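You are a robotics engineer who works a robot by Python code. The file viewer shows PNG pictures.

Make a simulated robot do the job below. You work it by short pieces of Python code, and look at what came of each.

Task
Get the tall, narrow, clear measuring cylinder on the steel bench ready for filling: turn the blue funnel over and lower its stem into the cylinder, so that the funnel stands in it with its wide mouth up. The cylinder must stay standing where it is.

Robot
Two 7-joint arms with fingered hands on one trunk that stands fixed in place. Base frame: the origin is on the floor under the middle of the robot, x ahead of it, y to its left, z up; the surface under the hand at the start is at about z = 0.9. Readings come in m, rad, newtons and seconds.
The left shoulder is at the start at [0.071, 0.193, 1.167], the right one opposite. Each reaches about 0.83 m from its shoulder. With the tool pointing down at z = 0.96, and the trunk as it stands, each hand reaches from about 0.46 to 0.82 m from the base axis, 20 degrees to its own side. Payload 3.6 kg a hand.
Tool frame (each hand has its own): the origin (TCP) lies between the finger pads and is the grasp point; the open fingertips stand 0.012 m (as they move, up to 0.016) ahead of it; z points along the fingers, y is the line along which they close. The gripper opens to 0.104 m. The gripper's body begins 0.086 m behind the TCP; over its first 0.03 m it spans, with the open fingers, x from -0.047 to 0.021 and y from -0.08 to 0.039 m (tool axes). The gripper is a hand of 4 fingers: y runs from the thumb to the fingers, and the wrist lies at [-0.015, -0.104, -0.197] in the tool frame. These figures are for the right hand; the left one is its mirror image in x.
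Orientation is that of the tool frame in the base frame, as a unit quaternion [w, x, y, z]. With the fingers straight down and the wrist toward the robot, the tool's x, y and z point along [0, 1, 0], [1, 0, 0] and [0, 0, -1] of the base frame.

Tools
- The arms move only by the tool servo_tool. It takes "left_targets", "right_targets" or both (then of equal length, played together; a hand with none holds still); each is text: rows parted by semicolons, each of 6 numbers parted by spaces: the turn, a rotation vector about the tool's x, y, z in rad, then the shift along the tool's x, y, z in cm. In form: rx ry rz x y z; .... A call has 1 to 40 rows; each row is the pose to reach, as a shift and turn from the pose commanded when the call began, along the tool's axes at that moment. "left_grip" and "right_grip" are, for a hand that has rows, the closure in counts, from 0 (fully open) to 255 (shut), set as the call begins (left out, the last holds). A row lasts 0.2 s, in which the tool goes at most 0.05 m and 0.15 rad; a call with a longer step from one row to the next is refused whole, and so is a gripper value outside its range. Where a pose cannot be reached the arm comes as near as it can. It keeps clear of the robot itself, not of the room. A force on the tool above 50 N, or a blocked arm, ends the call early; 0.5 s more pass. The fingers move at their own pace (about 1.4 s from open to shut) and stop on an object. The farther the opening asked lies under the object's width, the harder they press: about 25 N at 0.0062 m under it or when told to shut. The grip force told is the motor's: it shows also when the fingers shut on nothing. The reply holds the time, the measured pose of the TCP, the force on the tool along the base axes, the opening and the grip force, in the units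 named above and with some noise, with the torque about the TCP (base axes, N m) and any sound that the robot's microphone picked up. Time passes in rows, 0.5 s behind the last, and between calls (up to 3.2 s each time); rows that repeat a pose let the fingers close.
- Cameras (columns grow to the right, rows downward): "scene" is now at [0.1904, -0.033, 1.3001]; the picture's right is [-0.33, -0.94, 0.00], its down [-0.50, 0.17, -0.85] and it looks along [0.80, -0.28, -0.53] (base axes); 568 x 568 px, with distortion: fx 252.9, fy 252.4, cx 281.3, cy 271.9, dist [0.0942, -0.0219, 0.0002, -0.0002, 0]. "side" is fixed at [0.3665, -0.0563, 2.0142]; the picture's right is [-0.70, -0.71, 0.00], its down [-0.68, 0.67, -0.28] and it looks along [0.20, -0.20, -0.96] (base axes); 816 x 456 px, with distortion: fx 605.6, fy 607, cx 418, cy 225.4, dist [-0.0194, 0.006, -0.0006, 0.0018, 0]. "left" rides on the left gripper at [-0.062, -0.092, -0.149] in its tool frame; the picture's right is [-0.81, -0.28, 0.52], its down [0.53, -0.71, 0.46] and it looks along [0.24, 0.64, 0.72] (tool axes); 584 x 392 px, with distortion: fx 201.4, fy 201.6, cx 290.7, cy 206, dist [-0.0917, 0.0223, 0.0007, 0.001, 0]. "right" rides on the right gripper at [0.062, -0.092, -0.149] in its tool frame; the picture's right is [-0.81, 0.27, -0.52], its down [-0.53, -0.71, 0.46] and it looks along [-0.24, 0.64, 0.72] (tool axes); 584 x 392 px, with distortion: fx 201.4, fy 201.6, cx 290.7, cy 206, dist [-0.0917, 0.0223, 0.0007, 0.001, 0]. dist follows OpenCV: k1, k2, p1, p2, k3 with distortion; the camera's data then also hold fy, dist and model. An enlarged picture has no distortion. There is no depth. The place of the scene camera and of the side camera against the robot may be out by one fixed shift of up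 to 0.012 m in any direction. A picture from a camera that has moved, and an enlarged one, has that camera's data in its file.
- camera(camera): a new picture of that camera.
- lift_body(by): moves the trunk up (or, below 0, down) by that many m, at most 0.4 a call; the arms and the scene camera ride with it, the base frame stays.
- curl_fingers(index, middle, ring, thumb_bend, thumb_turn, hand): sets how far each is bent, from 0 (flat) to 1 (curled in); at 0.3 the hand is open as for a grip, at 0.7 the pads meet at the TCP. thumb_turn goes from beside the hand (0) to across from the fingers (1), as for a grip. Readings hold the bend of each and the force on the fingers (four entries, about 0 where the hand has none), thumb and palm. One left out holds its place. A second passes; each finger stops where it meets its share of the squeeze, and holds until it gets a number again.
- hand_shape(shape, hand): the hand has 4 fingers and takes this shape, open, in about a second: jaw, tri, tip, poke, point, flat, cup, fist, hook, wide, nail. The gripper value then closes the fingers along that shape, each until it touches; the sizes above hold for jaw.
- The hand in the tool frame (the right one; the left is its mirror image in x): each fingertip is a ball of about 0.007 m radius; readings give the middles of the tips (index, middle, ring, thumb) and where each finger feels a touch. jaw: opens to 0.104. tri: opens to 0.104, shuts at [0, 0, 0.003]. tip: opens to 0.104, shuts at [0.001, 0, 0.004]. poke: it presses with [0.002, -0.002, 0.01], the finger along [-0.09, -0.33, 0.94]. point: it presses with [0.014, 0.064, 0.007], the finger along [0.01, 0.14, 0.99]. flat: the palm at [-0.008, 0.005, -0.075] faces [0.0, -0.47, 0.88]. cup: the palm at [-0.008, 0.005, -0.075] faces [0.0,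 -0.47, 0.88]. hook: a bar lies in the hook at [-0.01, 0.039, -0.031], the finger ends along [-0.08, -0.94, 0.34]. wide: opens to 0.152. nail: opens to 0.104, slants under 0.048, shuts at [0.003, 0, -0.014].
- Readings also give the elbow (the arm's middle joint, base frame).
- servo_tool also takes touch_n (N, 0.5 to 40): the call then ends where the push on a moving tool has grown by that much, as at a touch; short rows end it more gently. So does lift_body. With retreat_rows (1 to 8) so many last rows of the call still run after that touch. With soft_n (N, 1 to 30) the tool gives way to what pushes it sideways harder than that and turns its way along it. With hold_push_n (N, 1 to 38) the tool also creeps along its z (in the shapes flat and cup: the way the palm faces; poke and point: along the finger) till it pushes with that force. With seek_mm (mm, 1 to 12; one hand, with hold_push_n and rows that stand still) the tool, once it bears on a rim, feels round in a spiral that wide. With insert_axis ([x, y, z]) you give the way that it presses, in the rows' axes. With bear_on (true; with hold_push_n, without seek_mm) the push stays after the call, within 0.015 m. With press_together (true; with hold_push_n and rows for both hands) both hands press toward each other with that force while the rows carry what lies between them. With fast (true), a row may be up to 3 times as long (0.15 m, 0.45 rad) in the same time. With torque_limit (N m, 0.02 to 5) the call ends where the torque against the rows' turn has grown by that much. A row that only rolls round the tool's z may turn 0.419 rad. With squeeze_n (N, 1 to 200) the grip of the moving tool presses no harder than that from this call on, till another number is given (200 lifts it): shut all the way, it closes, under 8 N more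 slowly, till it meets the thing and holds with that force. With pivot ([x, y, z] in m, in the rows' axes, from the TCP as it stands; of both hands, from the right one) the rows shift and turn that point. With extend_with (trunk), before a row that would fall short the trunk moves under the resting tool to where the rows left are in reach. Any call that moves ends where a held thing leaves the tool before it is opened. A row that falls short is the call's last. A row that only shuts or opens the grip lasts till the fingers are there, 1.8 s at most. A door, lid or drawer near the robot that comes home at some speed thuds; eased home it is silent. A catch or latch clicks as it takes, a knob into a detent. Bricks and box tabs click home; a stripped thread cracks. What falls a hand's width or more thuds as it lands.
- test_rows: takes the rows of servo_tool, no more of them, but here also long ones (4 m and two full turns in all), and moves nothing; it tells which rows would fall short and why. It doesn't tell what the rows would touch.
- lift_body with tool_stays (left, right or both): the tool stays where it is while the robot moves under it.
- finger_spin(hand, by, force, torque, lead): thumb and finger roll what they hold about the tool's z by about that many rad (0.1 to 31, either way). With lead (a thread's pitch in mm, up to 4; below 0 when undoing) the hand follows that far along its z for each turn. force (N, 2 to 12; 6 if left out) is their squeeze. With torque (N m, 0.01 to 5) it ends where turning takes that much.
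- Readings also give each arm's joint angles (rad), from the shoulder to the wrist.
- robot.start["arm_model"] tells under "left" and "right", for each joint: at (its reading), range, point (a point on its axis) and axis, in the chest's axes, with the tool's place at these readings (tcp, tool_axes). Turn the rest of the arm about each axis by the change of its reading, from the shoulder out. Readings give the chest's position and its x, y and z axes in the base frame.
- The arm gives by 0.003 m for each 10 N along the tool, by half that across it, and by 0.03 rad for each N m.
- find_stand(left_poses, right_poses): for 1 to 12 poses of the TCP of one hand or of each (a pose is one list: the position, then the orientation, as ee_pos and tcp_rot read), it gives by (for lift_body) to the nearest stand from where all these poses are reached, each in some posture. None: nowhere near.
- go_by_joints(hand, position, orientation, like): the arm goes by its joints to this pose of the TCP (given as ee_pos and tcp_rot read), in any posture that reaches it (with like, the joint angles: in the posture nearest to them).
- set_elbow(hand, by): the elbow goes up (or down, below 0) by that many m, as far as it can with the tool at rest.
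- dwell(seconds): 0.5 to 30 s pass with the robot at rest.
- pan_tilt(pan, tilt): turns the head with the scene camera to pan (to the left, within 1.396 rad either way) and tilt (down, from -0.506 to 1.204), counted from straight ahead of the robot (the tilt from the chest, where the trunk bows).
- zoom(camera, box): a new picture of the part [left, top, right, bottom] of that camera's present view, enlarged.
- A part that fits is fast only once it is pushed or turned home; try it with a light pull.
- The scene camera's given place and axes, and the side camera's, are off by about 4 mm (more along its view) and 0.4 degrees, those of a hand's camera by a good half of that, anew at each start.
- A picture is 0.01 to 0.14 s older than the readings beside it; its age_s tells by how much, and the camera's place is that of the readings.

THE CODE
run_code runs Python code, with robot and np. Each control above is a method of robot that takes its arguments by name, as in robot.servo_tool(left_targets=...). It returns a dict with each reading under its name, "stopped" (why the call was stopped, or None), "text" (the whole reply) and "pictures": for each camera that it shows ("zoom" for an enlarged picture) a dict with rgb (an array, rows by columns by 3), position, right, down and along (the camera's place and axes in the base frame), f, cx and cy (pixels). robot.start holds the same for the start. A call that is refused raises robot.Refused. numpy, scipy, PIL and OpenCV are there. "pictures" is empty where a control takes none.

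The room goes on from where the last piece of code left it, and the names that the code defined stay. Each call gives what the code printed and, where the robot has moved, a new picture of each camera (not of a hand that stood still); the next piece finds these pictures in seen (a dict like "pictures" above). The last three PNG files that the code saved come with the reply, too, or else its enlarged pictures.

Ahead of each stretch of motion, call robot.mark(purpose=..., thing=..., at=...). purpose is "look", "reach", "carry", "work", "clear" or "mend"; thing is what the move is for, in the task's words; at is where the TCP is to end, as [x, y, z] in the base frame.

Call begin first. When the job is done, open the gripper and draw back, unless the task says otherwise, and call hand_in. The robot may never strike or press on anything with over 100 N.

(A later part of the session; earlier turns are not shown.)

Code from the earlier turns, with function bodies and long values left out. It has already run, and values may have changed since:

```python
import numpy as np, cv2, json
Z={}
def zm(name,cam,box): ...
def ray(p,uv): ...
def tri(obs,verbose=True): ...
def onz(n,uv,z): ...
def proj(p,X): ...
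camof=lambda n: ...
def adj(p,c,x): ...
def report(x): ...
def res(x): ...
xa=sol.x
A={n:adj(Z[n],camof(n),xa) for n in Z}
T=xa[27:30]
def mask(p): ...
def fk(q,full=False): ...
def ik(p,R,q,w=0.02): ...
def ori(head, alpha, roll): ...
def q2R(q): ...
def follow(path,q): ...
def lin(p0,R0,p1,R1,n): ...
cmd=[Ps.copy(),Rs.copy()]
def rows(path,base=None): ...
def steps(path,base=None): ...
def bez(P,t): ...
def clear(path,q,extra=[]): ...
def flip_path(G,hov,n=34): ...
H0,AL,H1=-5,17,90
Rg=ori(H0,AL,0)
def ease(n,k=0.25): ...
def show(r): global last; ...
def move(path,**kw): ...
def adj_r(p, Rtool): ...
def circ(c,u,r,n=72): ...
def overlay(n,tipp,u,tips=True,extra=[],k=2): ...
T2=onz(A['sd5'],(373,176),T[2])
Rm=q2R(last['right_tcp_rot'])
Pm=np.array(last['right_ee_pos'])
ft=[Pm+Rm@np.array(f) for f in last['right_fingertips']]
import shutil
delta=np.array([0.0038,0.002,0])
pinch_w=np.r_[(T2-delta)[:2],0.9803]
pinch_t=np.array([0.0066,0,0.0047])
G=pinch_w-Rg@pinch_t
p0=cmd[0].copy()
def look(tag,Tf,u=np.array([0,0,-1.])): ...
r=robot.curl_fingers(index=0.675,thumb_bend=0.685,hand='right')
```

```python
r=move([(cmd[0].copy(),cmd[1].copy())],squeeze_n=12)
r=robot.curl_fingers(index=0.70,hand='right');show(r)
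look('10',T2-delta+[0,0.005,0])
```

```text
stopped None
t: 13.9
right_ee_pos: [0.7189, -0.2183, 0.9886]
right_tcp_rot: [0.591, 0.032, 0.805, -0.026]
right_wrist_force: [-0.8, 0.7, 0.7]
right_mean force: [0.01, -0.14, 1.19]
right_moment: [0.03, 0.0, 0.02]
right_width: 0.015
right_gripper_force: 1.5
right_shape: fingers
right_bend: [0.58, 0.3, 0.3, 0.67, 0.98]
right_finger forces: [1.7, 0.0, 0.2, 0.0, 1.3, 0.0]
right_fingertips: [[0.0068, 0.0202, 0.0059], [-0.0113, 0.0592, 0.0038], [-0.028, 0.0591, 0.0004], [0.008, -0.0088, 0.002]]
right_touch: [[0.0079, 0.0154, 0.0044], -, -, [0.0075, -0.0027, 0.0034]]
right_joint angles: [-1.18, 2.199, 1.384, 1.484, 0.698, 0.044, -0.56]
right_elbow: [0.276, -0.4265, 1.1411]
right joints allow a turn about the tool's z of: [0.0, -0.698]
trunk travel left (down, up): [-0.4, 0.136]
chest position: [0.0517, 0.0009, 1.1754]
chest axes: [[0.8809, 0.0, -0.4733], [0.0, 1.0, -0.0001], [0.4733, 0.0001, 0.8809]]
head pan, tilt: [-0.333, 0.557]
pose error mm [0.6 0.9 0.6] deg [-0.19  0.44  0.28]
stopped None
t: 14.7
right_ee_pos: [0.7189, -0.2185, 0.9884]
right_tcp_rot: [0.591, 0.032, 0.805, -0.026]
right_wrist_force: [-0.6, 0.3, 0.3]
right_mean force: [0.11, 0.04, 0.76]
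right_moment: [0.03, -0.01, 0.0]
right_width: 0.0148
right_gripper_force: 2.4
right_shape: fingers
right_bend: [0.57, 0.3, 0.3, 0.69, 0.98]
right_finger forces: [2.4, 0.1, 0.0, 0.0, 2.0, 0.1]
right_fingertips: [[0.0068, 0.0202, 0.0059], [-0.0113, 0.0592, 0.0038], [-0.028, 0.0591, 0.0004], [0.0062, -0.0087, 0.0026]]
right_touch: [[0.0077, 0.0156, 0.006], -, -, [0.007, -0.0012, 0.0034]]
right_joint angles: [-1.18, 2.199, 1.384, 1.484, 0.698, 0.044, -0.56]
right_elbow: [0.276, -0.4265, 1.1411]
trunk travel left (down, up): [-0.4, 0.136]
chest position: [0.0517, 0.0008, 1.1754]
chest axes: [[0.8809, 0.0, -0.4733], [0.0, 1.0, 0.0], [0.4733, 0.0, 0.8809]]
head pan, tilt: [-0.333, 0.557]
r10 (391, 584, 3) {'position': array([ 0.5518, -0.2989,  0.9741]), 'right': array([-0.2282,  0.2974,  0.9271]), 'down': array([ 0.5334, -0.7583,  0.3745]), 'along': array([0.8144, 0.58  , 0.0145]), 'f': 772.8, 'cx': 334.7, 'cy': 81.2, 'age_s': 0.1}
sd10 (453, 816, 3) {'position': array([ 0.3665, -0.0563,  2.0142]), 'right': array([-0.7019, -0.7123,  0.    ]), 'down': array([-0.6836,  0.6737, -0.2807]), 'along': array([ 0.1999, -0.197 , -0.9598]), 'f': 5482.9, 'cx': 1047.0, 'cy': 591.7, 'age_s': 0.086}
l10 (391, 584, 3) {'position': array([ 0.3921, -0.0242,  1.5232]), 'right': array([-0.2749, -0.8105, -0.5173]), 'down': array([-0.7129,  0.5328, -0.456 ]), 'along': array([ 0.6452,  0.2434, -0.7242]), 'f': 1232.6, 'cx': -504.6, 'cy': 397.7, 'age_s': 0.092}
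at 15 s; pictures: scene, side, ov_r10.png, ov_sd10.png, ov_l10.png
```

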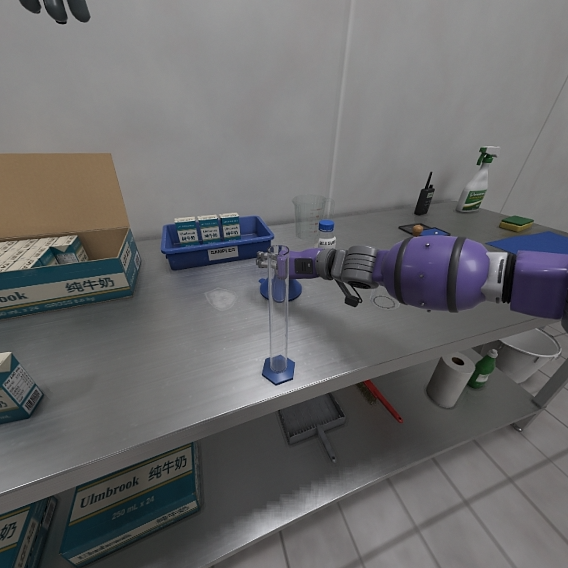

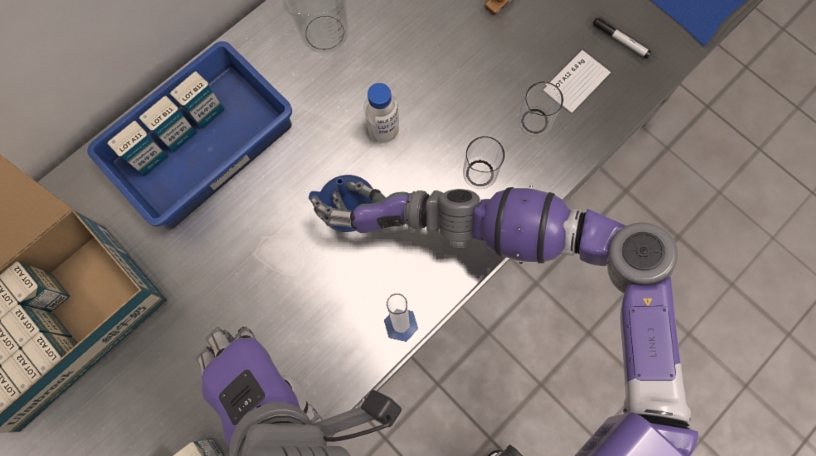

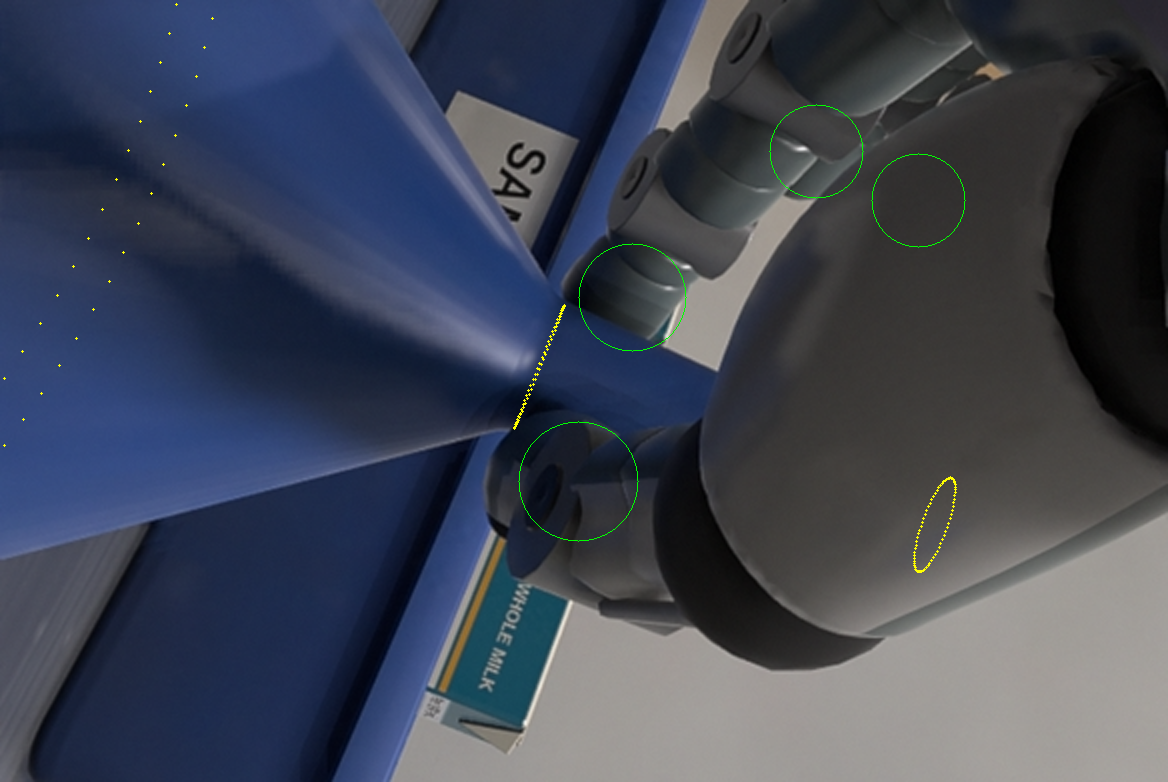

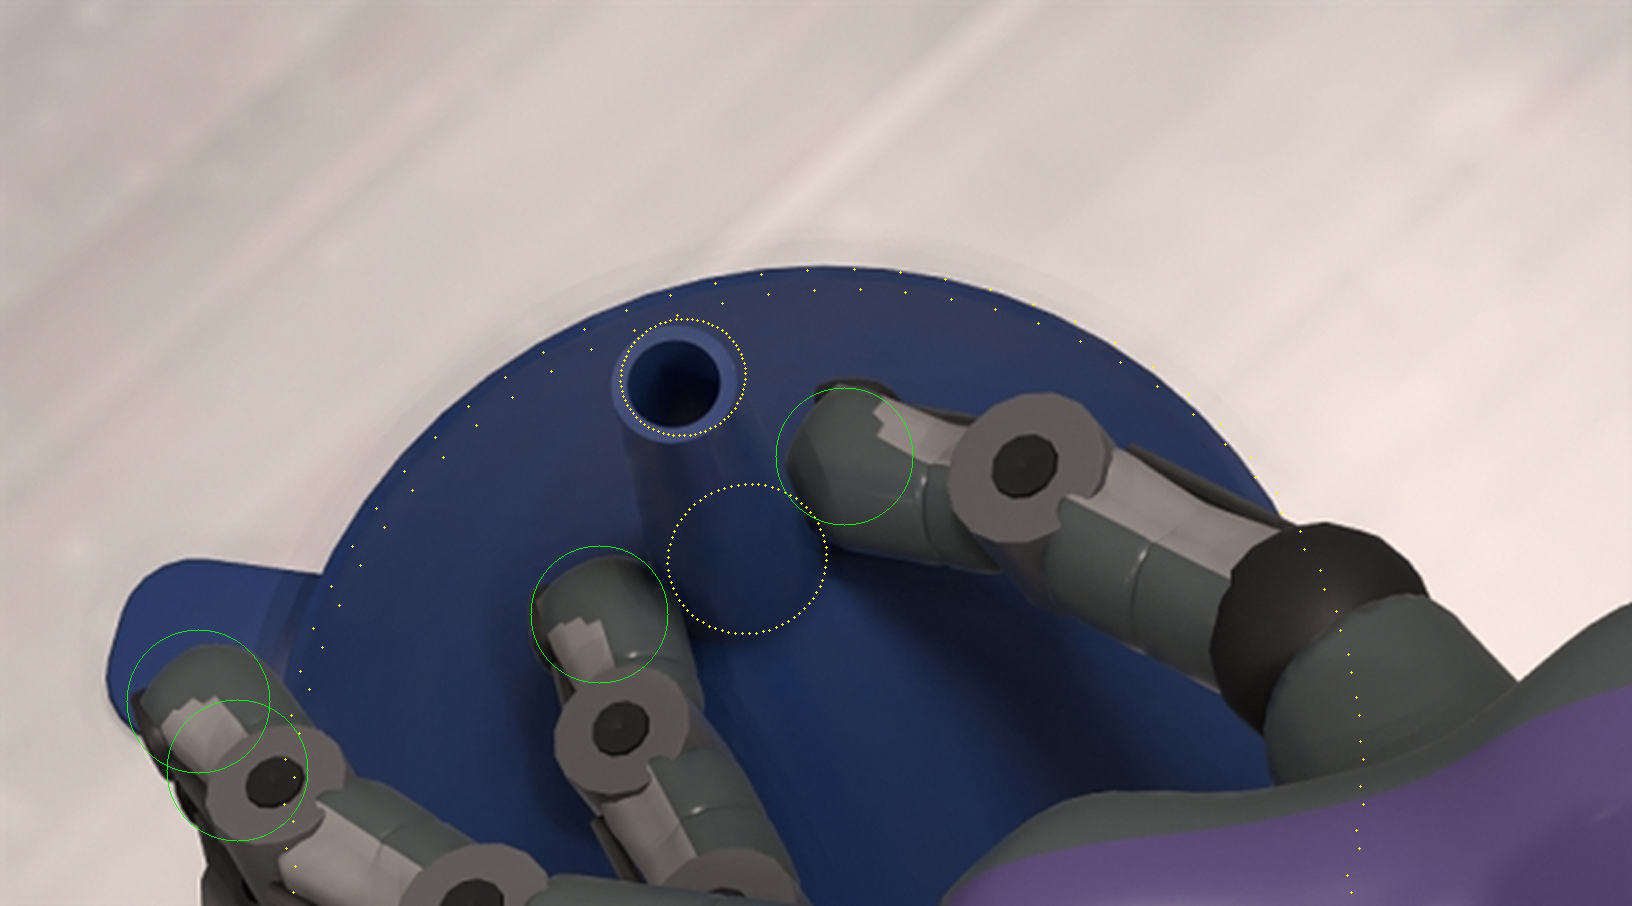

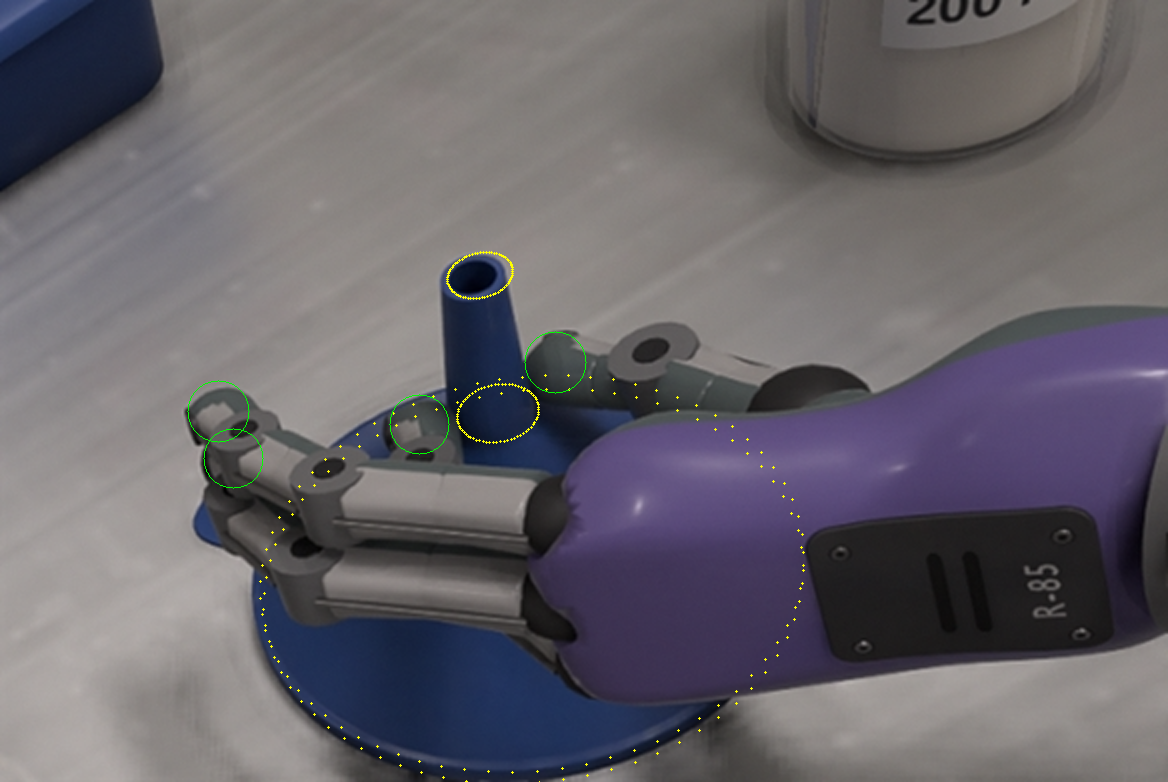

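```python
r=robot.curl_fingers(index=0.76,hand='right');show(r)
look('11',T2-delta+[0,0.006,0])
```

```text
stopped None
t: 15.8
right_ee_pos: [0.7189, -0.2186, 0.9885]
right_tcp_rot: [0.591, 0.032, 0.805, -0.026]
right_wrist_force: [-0.2, 0.9, 1.2]
right_mean force: [0.06, -0.03, 0.69]
right_moment: [-0.01, -0.01, 0.02]
right_width: 0.014
right_gripper_force: 2.8
right_shape: fingers
right_bend: [0.57, 0.3, 0.3, 0.68, 0.97]
right_finger forces: [2.9, 0.1, 0.0, 0.0, 3.2, 0.1]
right_fingertips: [[0.0076, 0.0198, 0.0076], [-0.0113, 0.0592, 0.0038], [-0.028, 0.0591, 0.0004], [0.0079, -0.0076, 0.0024]]
right_touch: [[0.0074, 0.015, 0.0058], -, -, [0.0078, -0.0023, 0.0025]]
right_joint angles: [-1.18, 2.199, 1.384, 1.484, 0.698, 0.044, -0.56]
right_elbow: [0.276, -0.4265, 1.1411]
trunk travel left (down, up): [-0.4, 0.136]
chest position: [0.0516, 0.0008, 1.1754]
chest axes: [[0.8809, 0.0, -0.4733], [0.0, 1.0, 0.0], [0.4733, 0.0, 0.8809]]
head pan, tilt: [-0.333, 0.557]
r11 (391, 584, 3) {'position': array([ 0.5518, -0.299 ,  0.9742]), 'right': array([-0.2284,  0.2976,  0.927 ]), 'down': array([ 0.5335, -0.7582,  0.3748]), 'along': array([0.8144, 0.5801, 0.0144]), 'f': 772.8, 'cx': 334.7, 'cy': 81.2, 'age_s': 0.078}
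sd11 (453, 816, 3) {'position': array([ 0.3665, -0.0563,  2.0142]), 'right': array([-0.7019, -0.7123,  0.    ]), 'down': array([-0.6836,  0.6737, -0.2807]), 'along': array([ 0.1999, -0.197 , -0.9598]), 'f': 5482.9, 'cx': 1047.0, 'cy': 591.7, 'age_s': 0.098}
l11 (391, 584, 3) {'position': array([ 0.392 , -0.0243,  1.5232]), 'right': array([-0.2748, -0.8105, -0.5173]), 'down': array([-0.7129,  0.5328, -0.456 ]), 'along': array([ 0.6452,  0.2435, -0.7241]), 'f': 1232.6, 'cx': -504.6, 'cy': 397.7, 'age_s': 0.071}
at 16 s; pictures: scene, side, ov_r11.png, ov_sd11.png, ov_l11.png
```

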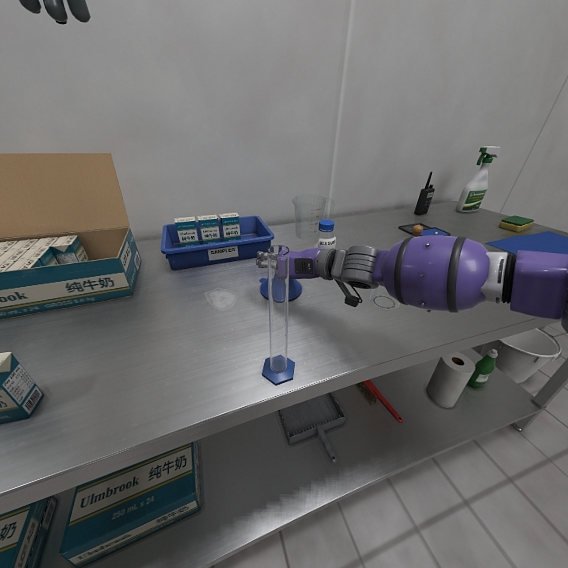

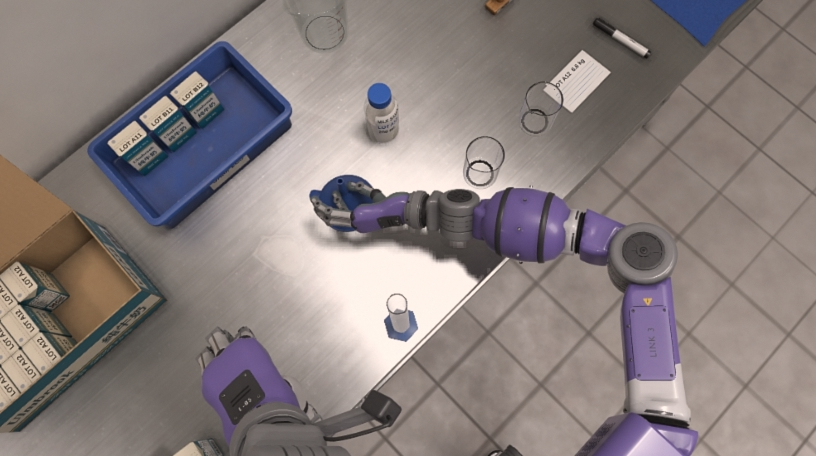

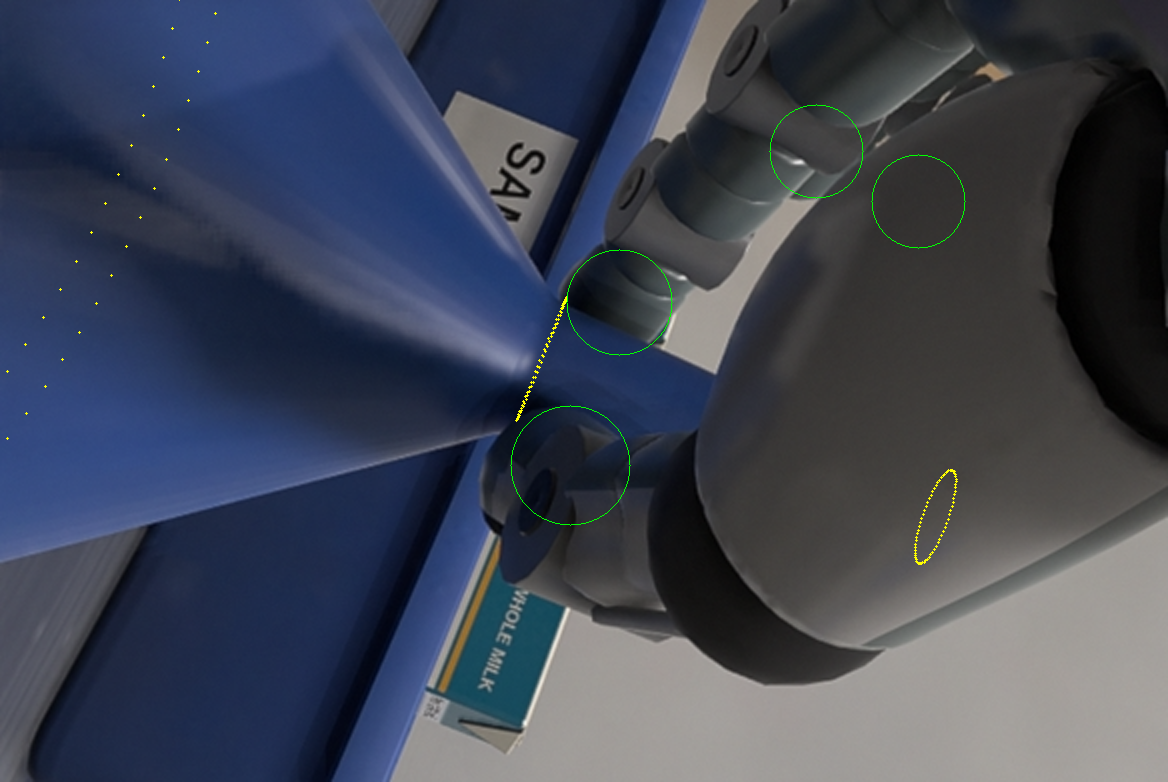

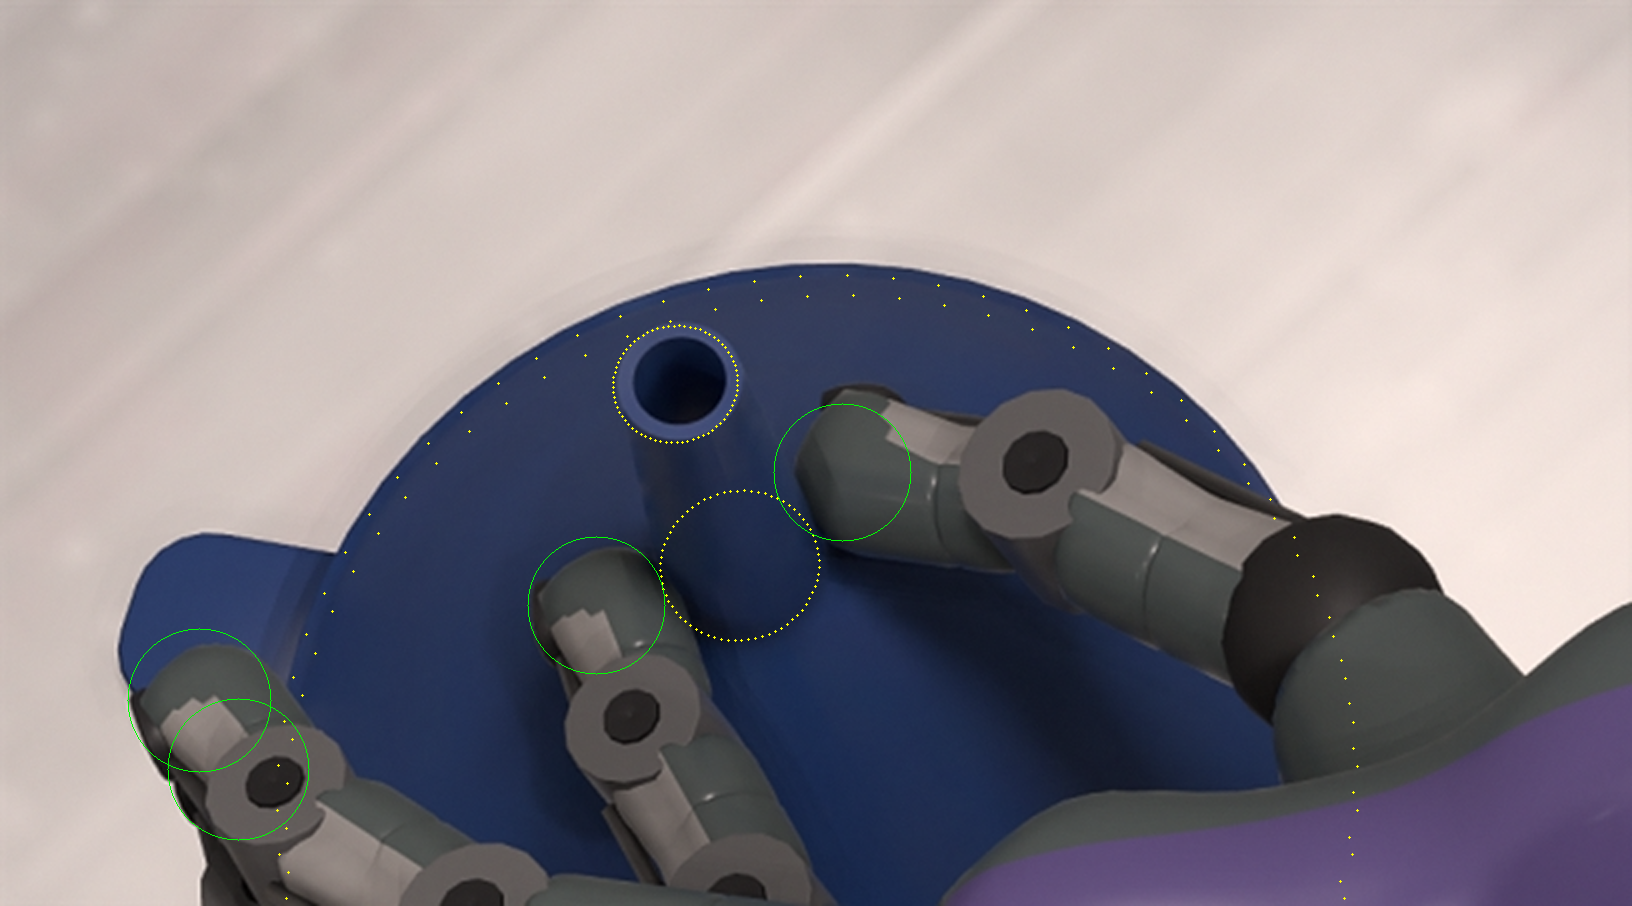

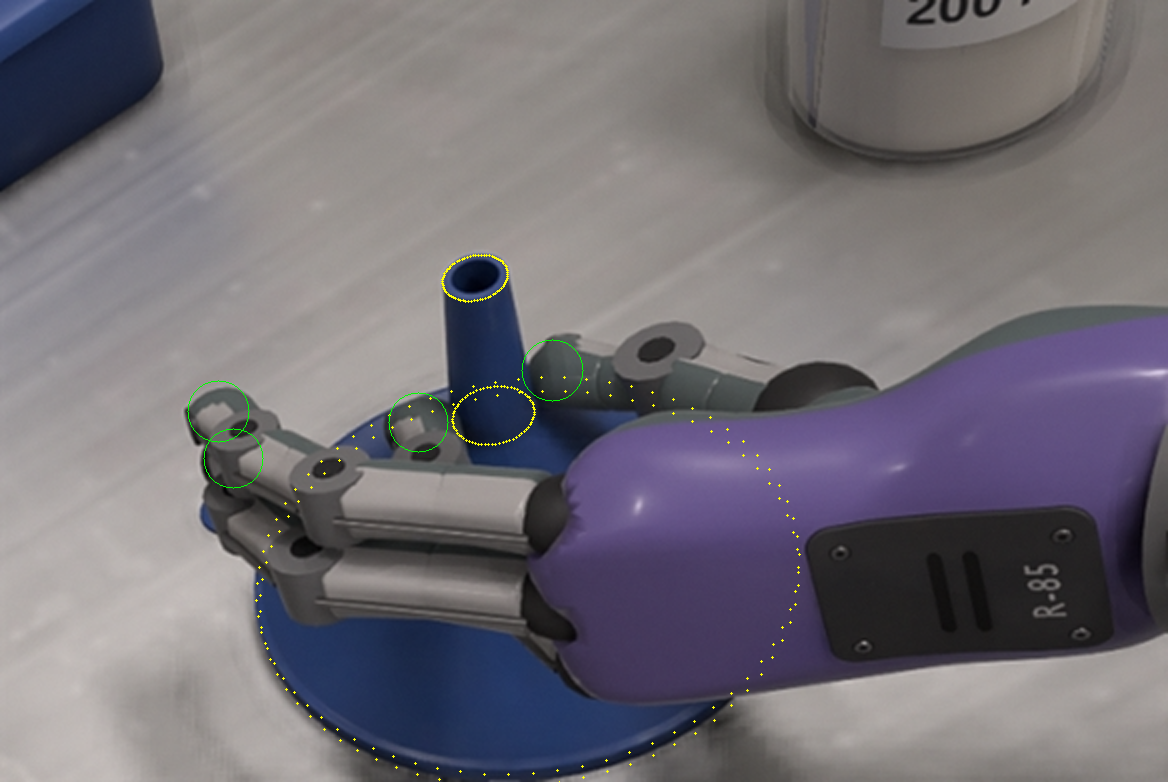

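```python
r=robot.curl_fingers(index=0.84,hand='right');show(r)
def flip_path(G,hov,n=38):
    out=[]
    for t in ease(n,.2):
        u=np.clip((t-0.07)/0.93,0,1);u=u*0.7+0.3*(3*u*u-2*u**3)
        out.append((bez([G,G+[0,0,.26],hov+[.19,-.11,.11],hov+[0,0,.0]],t),ori(H0+(H1-H0)*u,AL,180*u),u))
    return out
ok=r['right_width']>0.011 and min(r['right_finger forces'][0],r['right_finger forces'][4])>2.5
print('ok',ok)
G=cmd[0].copy()
# first stretch: straight up, then the first 35 degrees of the turn
p1=G+[-0.012,0,0.085]
path=[]
for t in ease(10,.35):
    u=np.clip((t-0.2)/0.8,0,1)*35/180
    path.append((bez([G,G+[0,0,.05],p1],t),ori(H0+(H1-H0)*u*0.6,AL,180*u)))
print(steps(path));clear(path,np.array(r['right_joint angles']),extra=[((.085,0.005,.028),.001)])
print(robot.test_rows(right_targets=rows(path))['text'])
if ok:
    robot.mark(purpose='carry',thing='blue funnel',at=[float(v) for v in p1])
    r=move(path)
```

```text
stopped None
t: 16.6
right_ee_pos: [0.719, -0.2186, 0.9882]
right_tcp_rot: [0.591, 0.032, 0.805, -0.026]
right_wrist_force: [-0.6, 0.5, 0.5]
right_mean force: [-0.11, -0.2, 0.43]
right_moment: [0.0, 0.01, -0.01]
right_width: 0.0144
right_gripper_force: 2.5
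right_shape: fingers
right_bend: [0.6, 0.3, 0.3, 0.67, 0.98]
right_finger forces: [2.6, 0.0, 0.1, 0.1, 2.5, 0.0]
right_fingertips: [[0.0073, 0.0167, 0.0057], [-0.0113, 0.0592, 0.0038], [-0.028, 0.0591, 0.0004], [0.0071, -0.0125, 0.0028]]
right_touch: [[0.0064, 0.0125, 0.0059], -, -, [0.0075, -0.0065, 0.004]]
right_joint angles: [-1.18, 2.199, 1.384, 1.482, 0.698, 0.044, -0.56]
right_elbow: [0.276, -0.4265, 1.1411]
trunk travel left (down, up): [-0.4, 0.136]
chest position: [0.0518, 0.0008, 1.1754]
chest axes: [[0.8809, 0.0, -0.4734], [0.0, 1.0, 0.0], [0.4734, 0.0, 0.8809]]
head pan, tilt: [-0.333, 0.557]
ok False
[0.012 0.107]
{'cyl': (np.float64(0.112), 1, 11), 'bottle': (np.float64(0.078), 0, 2), 'bk1': (np.float64(0.035), 9, 11), 'bk2': (np.float64(0.136), 9, 11), 'table': (np.float64(0.0), 0, 12)} end q [-0.99  2.19  1.12  1.34  0.97  0.68 -0.22]
every row is in reach
right fingertips at the last pose, as now bent (base frame): [[0.709, -0.2, 1.076], [0.71, -0.175, 1.114], [0.712, -0.185, 1.129], [0.709, -0.224, 1.06]]
at 17 s; pictures: scene, side
```

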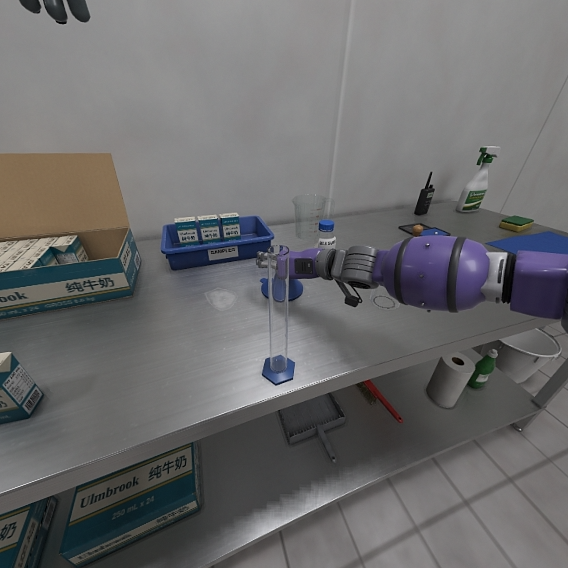

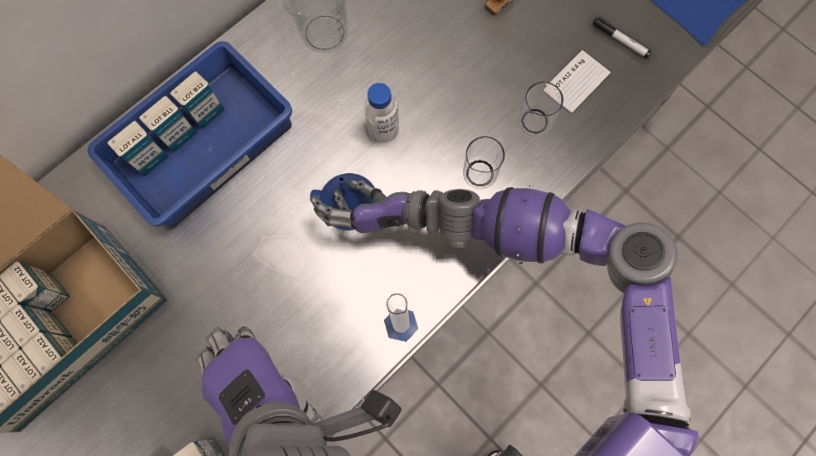

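```python
robot.mark(purpose='reach',thing='blue funnel',at=[float(v) for v in G])
r=robot.curl_fingers(thumb_bend=0.725,hand='right');show(r)
look('12',T2-delta+[0,0.005,0])
```

```text
stopped None
t: 17.5
right_ee_pos: [0.7189, -0.2183, 0.9887]
right_tcp_rot: [0.591, 0.032, 0.805, -0.026]
right_wrist_force: [0.1, -0.2, 1.4]
right_mean force: [0.07, 0.17, 1.04]
right_moment: [0.01, -0.01, 0.0]
right_width: 0.0136
right_gripper_force: 4.8
right_shape: fingers
right_bend: [0.58, 0.3, 0.3, 0.69, 0.97]
right_finger forces: [5.2, 0.1, 0.0, 0.0, 5.0, 0.0]
right_fingertips: [[0.0067, 0.0191, 0.0069], [-0.0113, 0.0592, 0.0038], [-0.028, 0.0591, 0.0004], [0.0091, -0.0093, 0.0028]]
right_touch: [[0.0078, 0.0144, 0.0052], -, -, [0.0085, -0.0031, 0.0033]]
right_joint angles: [-1.178, 2.199, 1.384, 1.484, 0.698, 0.044, -0.56]
right_elbow: [0.276, -0.4265, 1.1411]
trunk travel left (down, up): [-0.4, 0.136]
chest position: [0.0517, 0.0009, 1.1754]
chest axes: [[0.8809, 0.0, -0.4733], [0.0, 1.0, -0.0001], [0.4733, 0.0001, 0.8809]]
head pan, tilt: [-0.333, 0.557]
r12 (391, 584, 3) {'position': array([ 0.5518, -0.2988,  0.9744]), 'right': array([-0.2285,  0.298 ,  0.9268]), 'down': array([ 0.5335, -0.758 ,  0.3752]), 'along': array([0.8143, 0.5802, 0.0143]), 'f': 772.8, 'cx': 334.7, 'cy': 81.2, 'age_s': 0.087}
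sd12 (453, 816, 3) {'position': array([ 0.3665, -0.0563,  2.0142]), 'right': array([-0.7019, -0.7123,  0.    ]), 'down': array([-0.6836,  0.6737, -0.2807]), 'along': array([ 0.1999, -0.197 , -0.9598]), 'f': 5482.9, 'cx': 1047.0, 'cy': 591.7, 'age_s': 0.073}
l12 (391, 584, 3) {'position': array([ 0.392 , -0.0242,  1.5232]), 'right': array([-0.2749, -0.8105, -0.5173]), 'down': array([-0.7129,  0.5328, -0.456 ]), 'along': array([ 0.6452,  0.2434, -0.7242]), 'f': 1232.6, 'cx': -504.6, 'cy': 397.7, 'age_s': 0.08}
at 18 s; pictures: scene, side, ov_r12.png, ov_sd12.png, ov_l12.png
```

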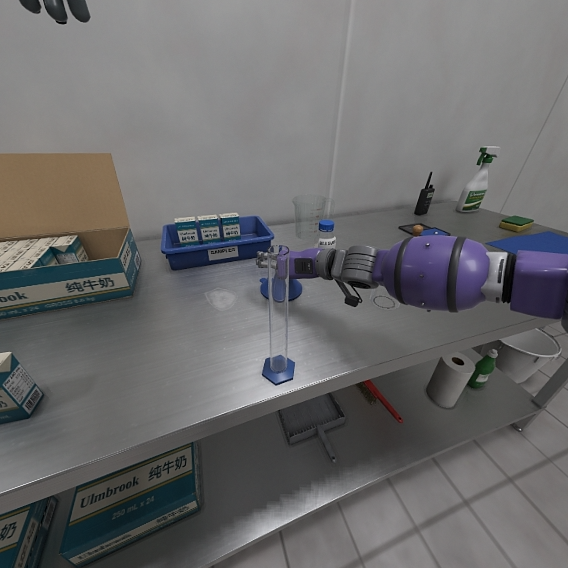

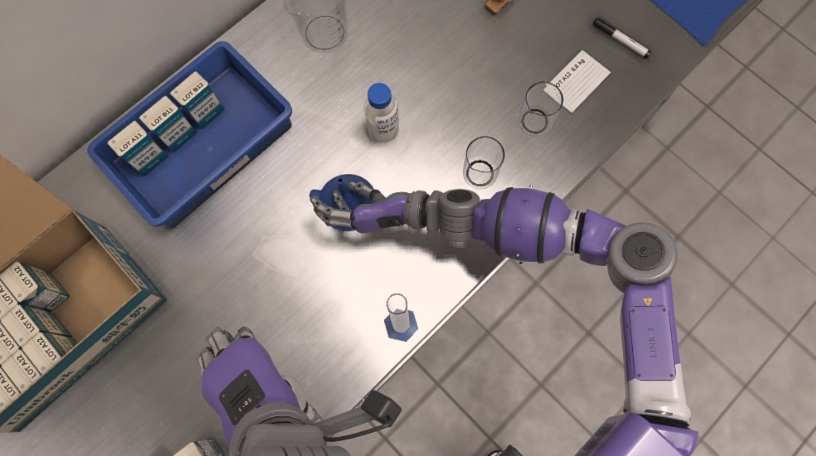

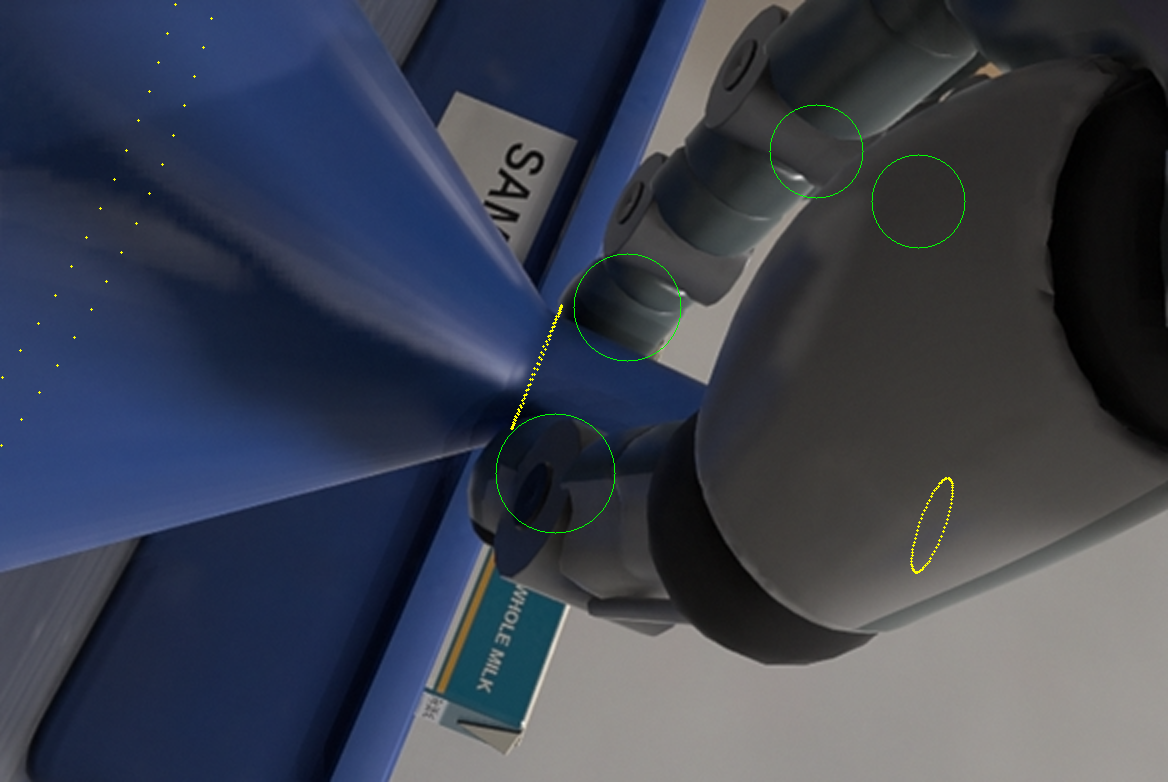

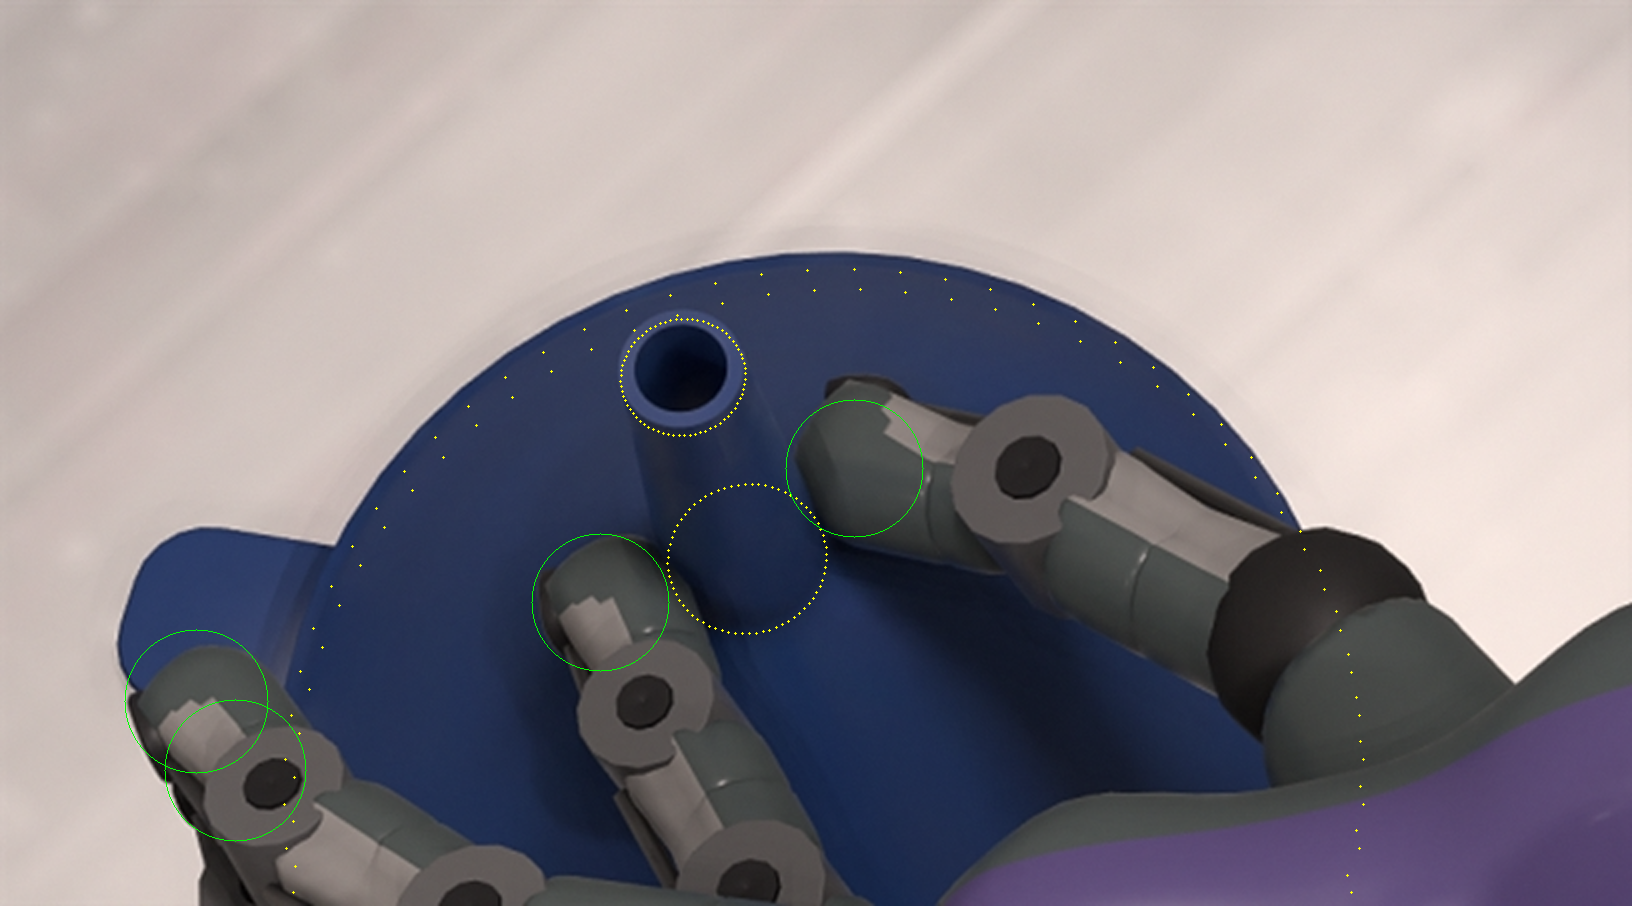

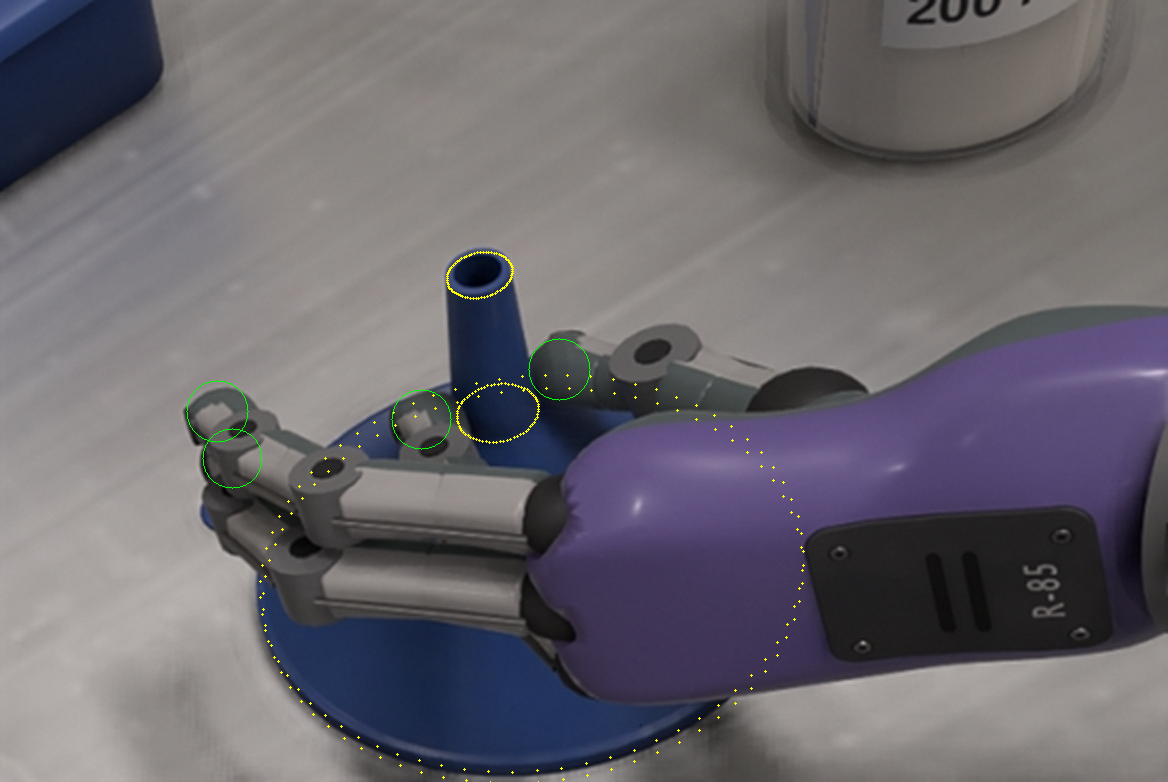

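```python
p1=G+[-0.012,0,0.10];Ha=2;Ra=35
path=[]
for t in ease(10,.35):
    u=np.clip((t-0.2)/0.8,0,1)
    path.append((bez([G,G+[0,0,.05],p1],t),ori(H0+(Ha-H0)*u,AL,Ra*u)))
print(steps(path));clear(path,np.array(r['right_joint angles']))
t=robot.test_rows(right_targets=rows(path))['text'];print(t)
if 'every row is in reach' in t:
    robot.mark(purpose='carry',thing='blue funnel',at=[float(v) for v in p1])
    r=move(path)
    Rm=q2R(r['right_tcp_rot']);Pm=np.array(r['right_ee_pos'])
    R12=q2R([0.591,0.032,0.805,-0.026]);tip_t=R12.T@(T2-delta+[0.0005,0.0045,0]-np.array([0.7189,-0.2183,0.9887]));u_t=R12.T@np.array([0,0,-1.])
    print(tip_t,u_t)
    zm('r13','right',[120,110,340,295]);A['r13']=adj_r(Z['r13'],Rm)
    overlay('r13',Pm+Rm@tip_t,Rm@u_t)
```

```text
[0.014 0.104]
{'cyl': (np.float64(0.112), 1, 11), 'bottle': (np.float64(0.078), 0, 2), 'bk1': (np.float64(0.057), 9, 11), 'bk2': (np.float64(0.155), 9, 11), 'table': (np.float64(0.05), 0, 10)} end q [-1.02  2.15  1.23  1.43  1.03  0.54 -0.32]
every row is in reach
right fingertips at the last pose, as now bent (base frame): [[0.712, -0.199, 1.092], [0.713, -0.175, 1.129], [0.715, -0.185, 1.144], [0.708, -0.221, 1.075]]
stopped None
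t: 20.0
right_ee_pos: [0.7083, -0.2185, 1.088]
right_tcp_rot: [0.56, 0.162, 0.772, 0.253]
right_wrist_force: [0.2, 0.6, -0.5]
right_moment: [-0.02, 0.0, 0.0]
right_width: 0.0128
right_gripper_force: 4.0
right_shape: fingers
right_bend: [0.58, 0.3, 0.3, 0.69, 0.96]
right_finger forces: [4.6, 0.0, 0.0, 0.0, 4.7, 0.0]
right_fingertips: [[0.0064, 0.0185, 0.0066], [-0.0113, 0.0592, 0.0038], [-0.028, 0.0591, 0.0004], [0.0112, -0.0088, 0.0028]]
right_touch: [[0.0067, 0.0137, 0.0065], -, -, [0.0112, -0.0026, 0.0046]]
right_joint angles: [-0.913, 2.173, 1.063, 1.429, 1.131, 0.593, -0.358]
right_elbow: [0.2656, -0.4358, 1.1846]
right joints allow a turn about the tool's z of: [1.92, -3.84]
trunk travel left (down, up): [-0.4, 0.136]
chest position: [0.0536, -0.0006, 1.175]
chest axes: [[0.8805, 0.0, -0.4741], [0.0, 1.0, 0.0], [0.4741, 0.0, 0.8805]]
head pan, tilt: [-0.333, 0.557]
pose error mm [2.  0.7 0. ] deg [-0.11  0.29  0.53]
[-0.03473783  0.00341867 -0.00865451] [0.9541224  0.00404002 0.29938959]
r13 (391, 584, 3) {'position': array([ 0.5494, -0.2939,  1.0234]), 'right': array([-0.2398, -0.3128,  0.9191]), 'down': array([ 0.6244, -0.7746, -0.1007]), 'along': array([0.7434, 0.5497, 0.381 ]), 'f': 394.4, 'cx': 423.7, 'cy': 203.7, 'age_s': 0.093}
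at 20 s; pictures: scene, right, side, r13.png, ov_r13.png
```

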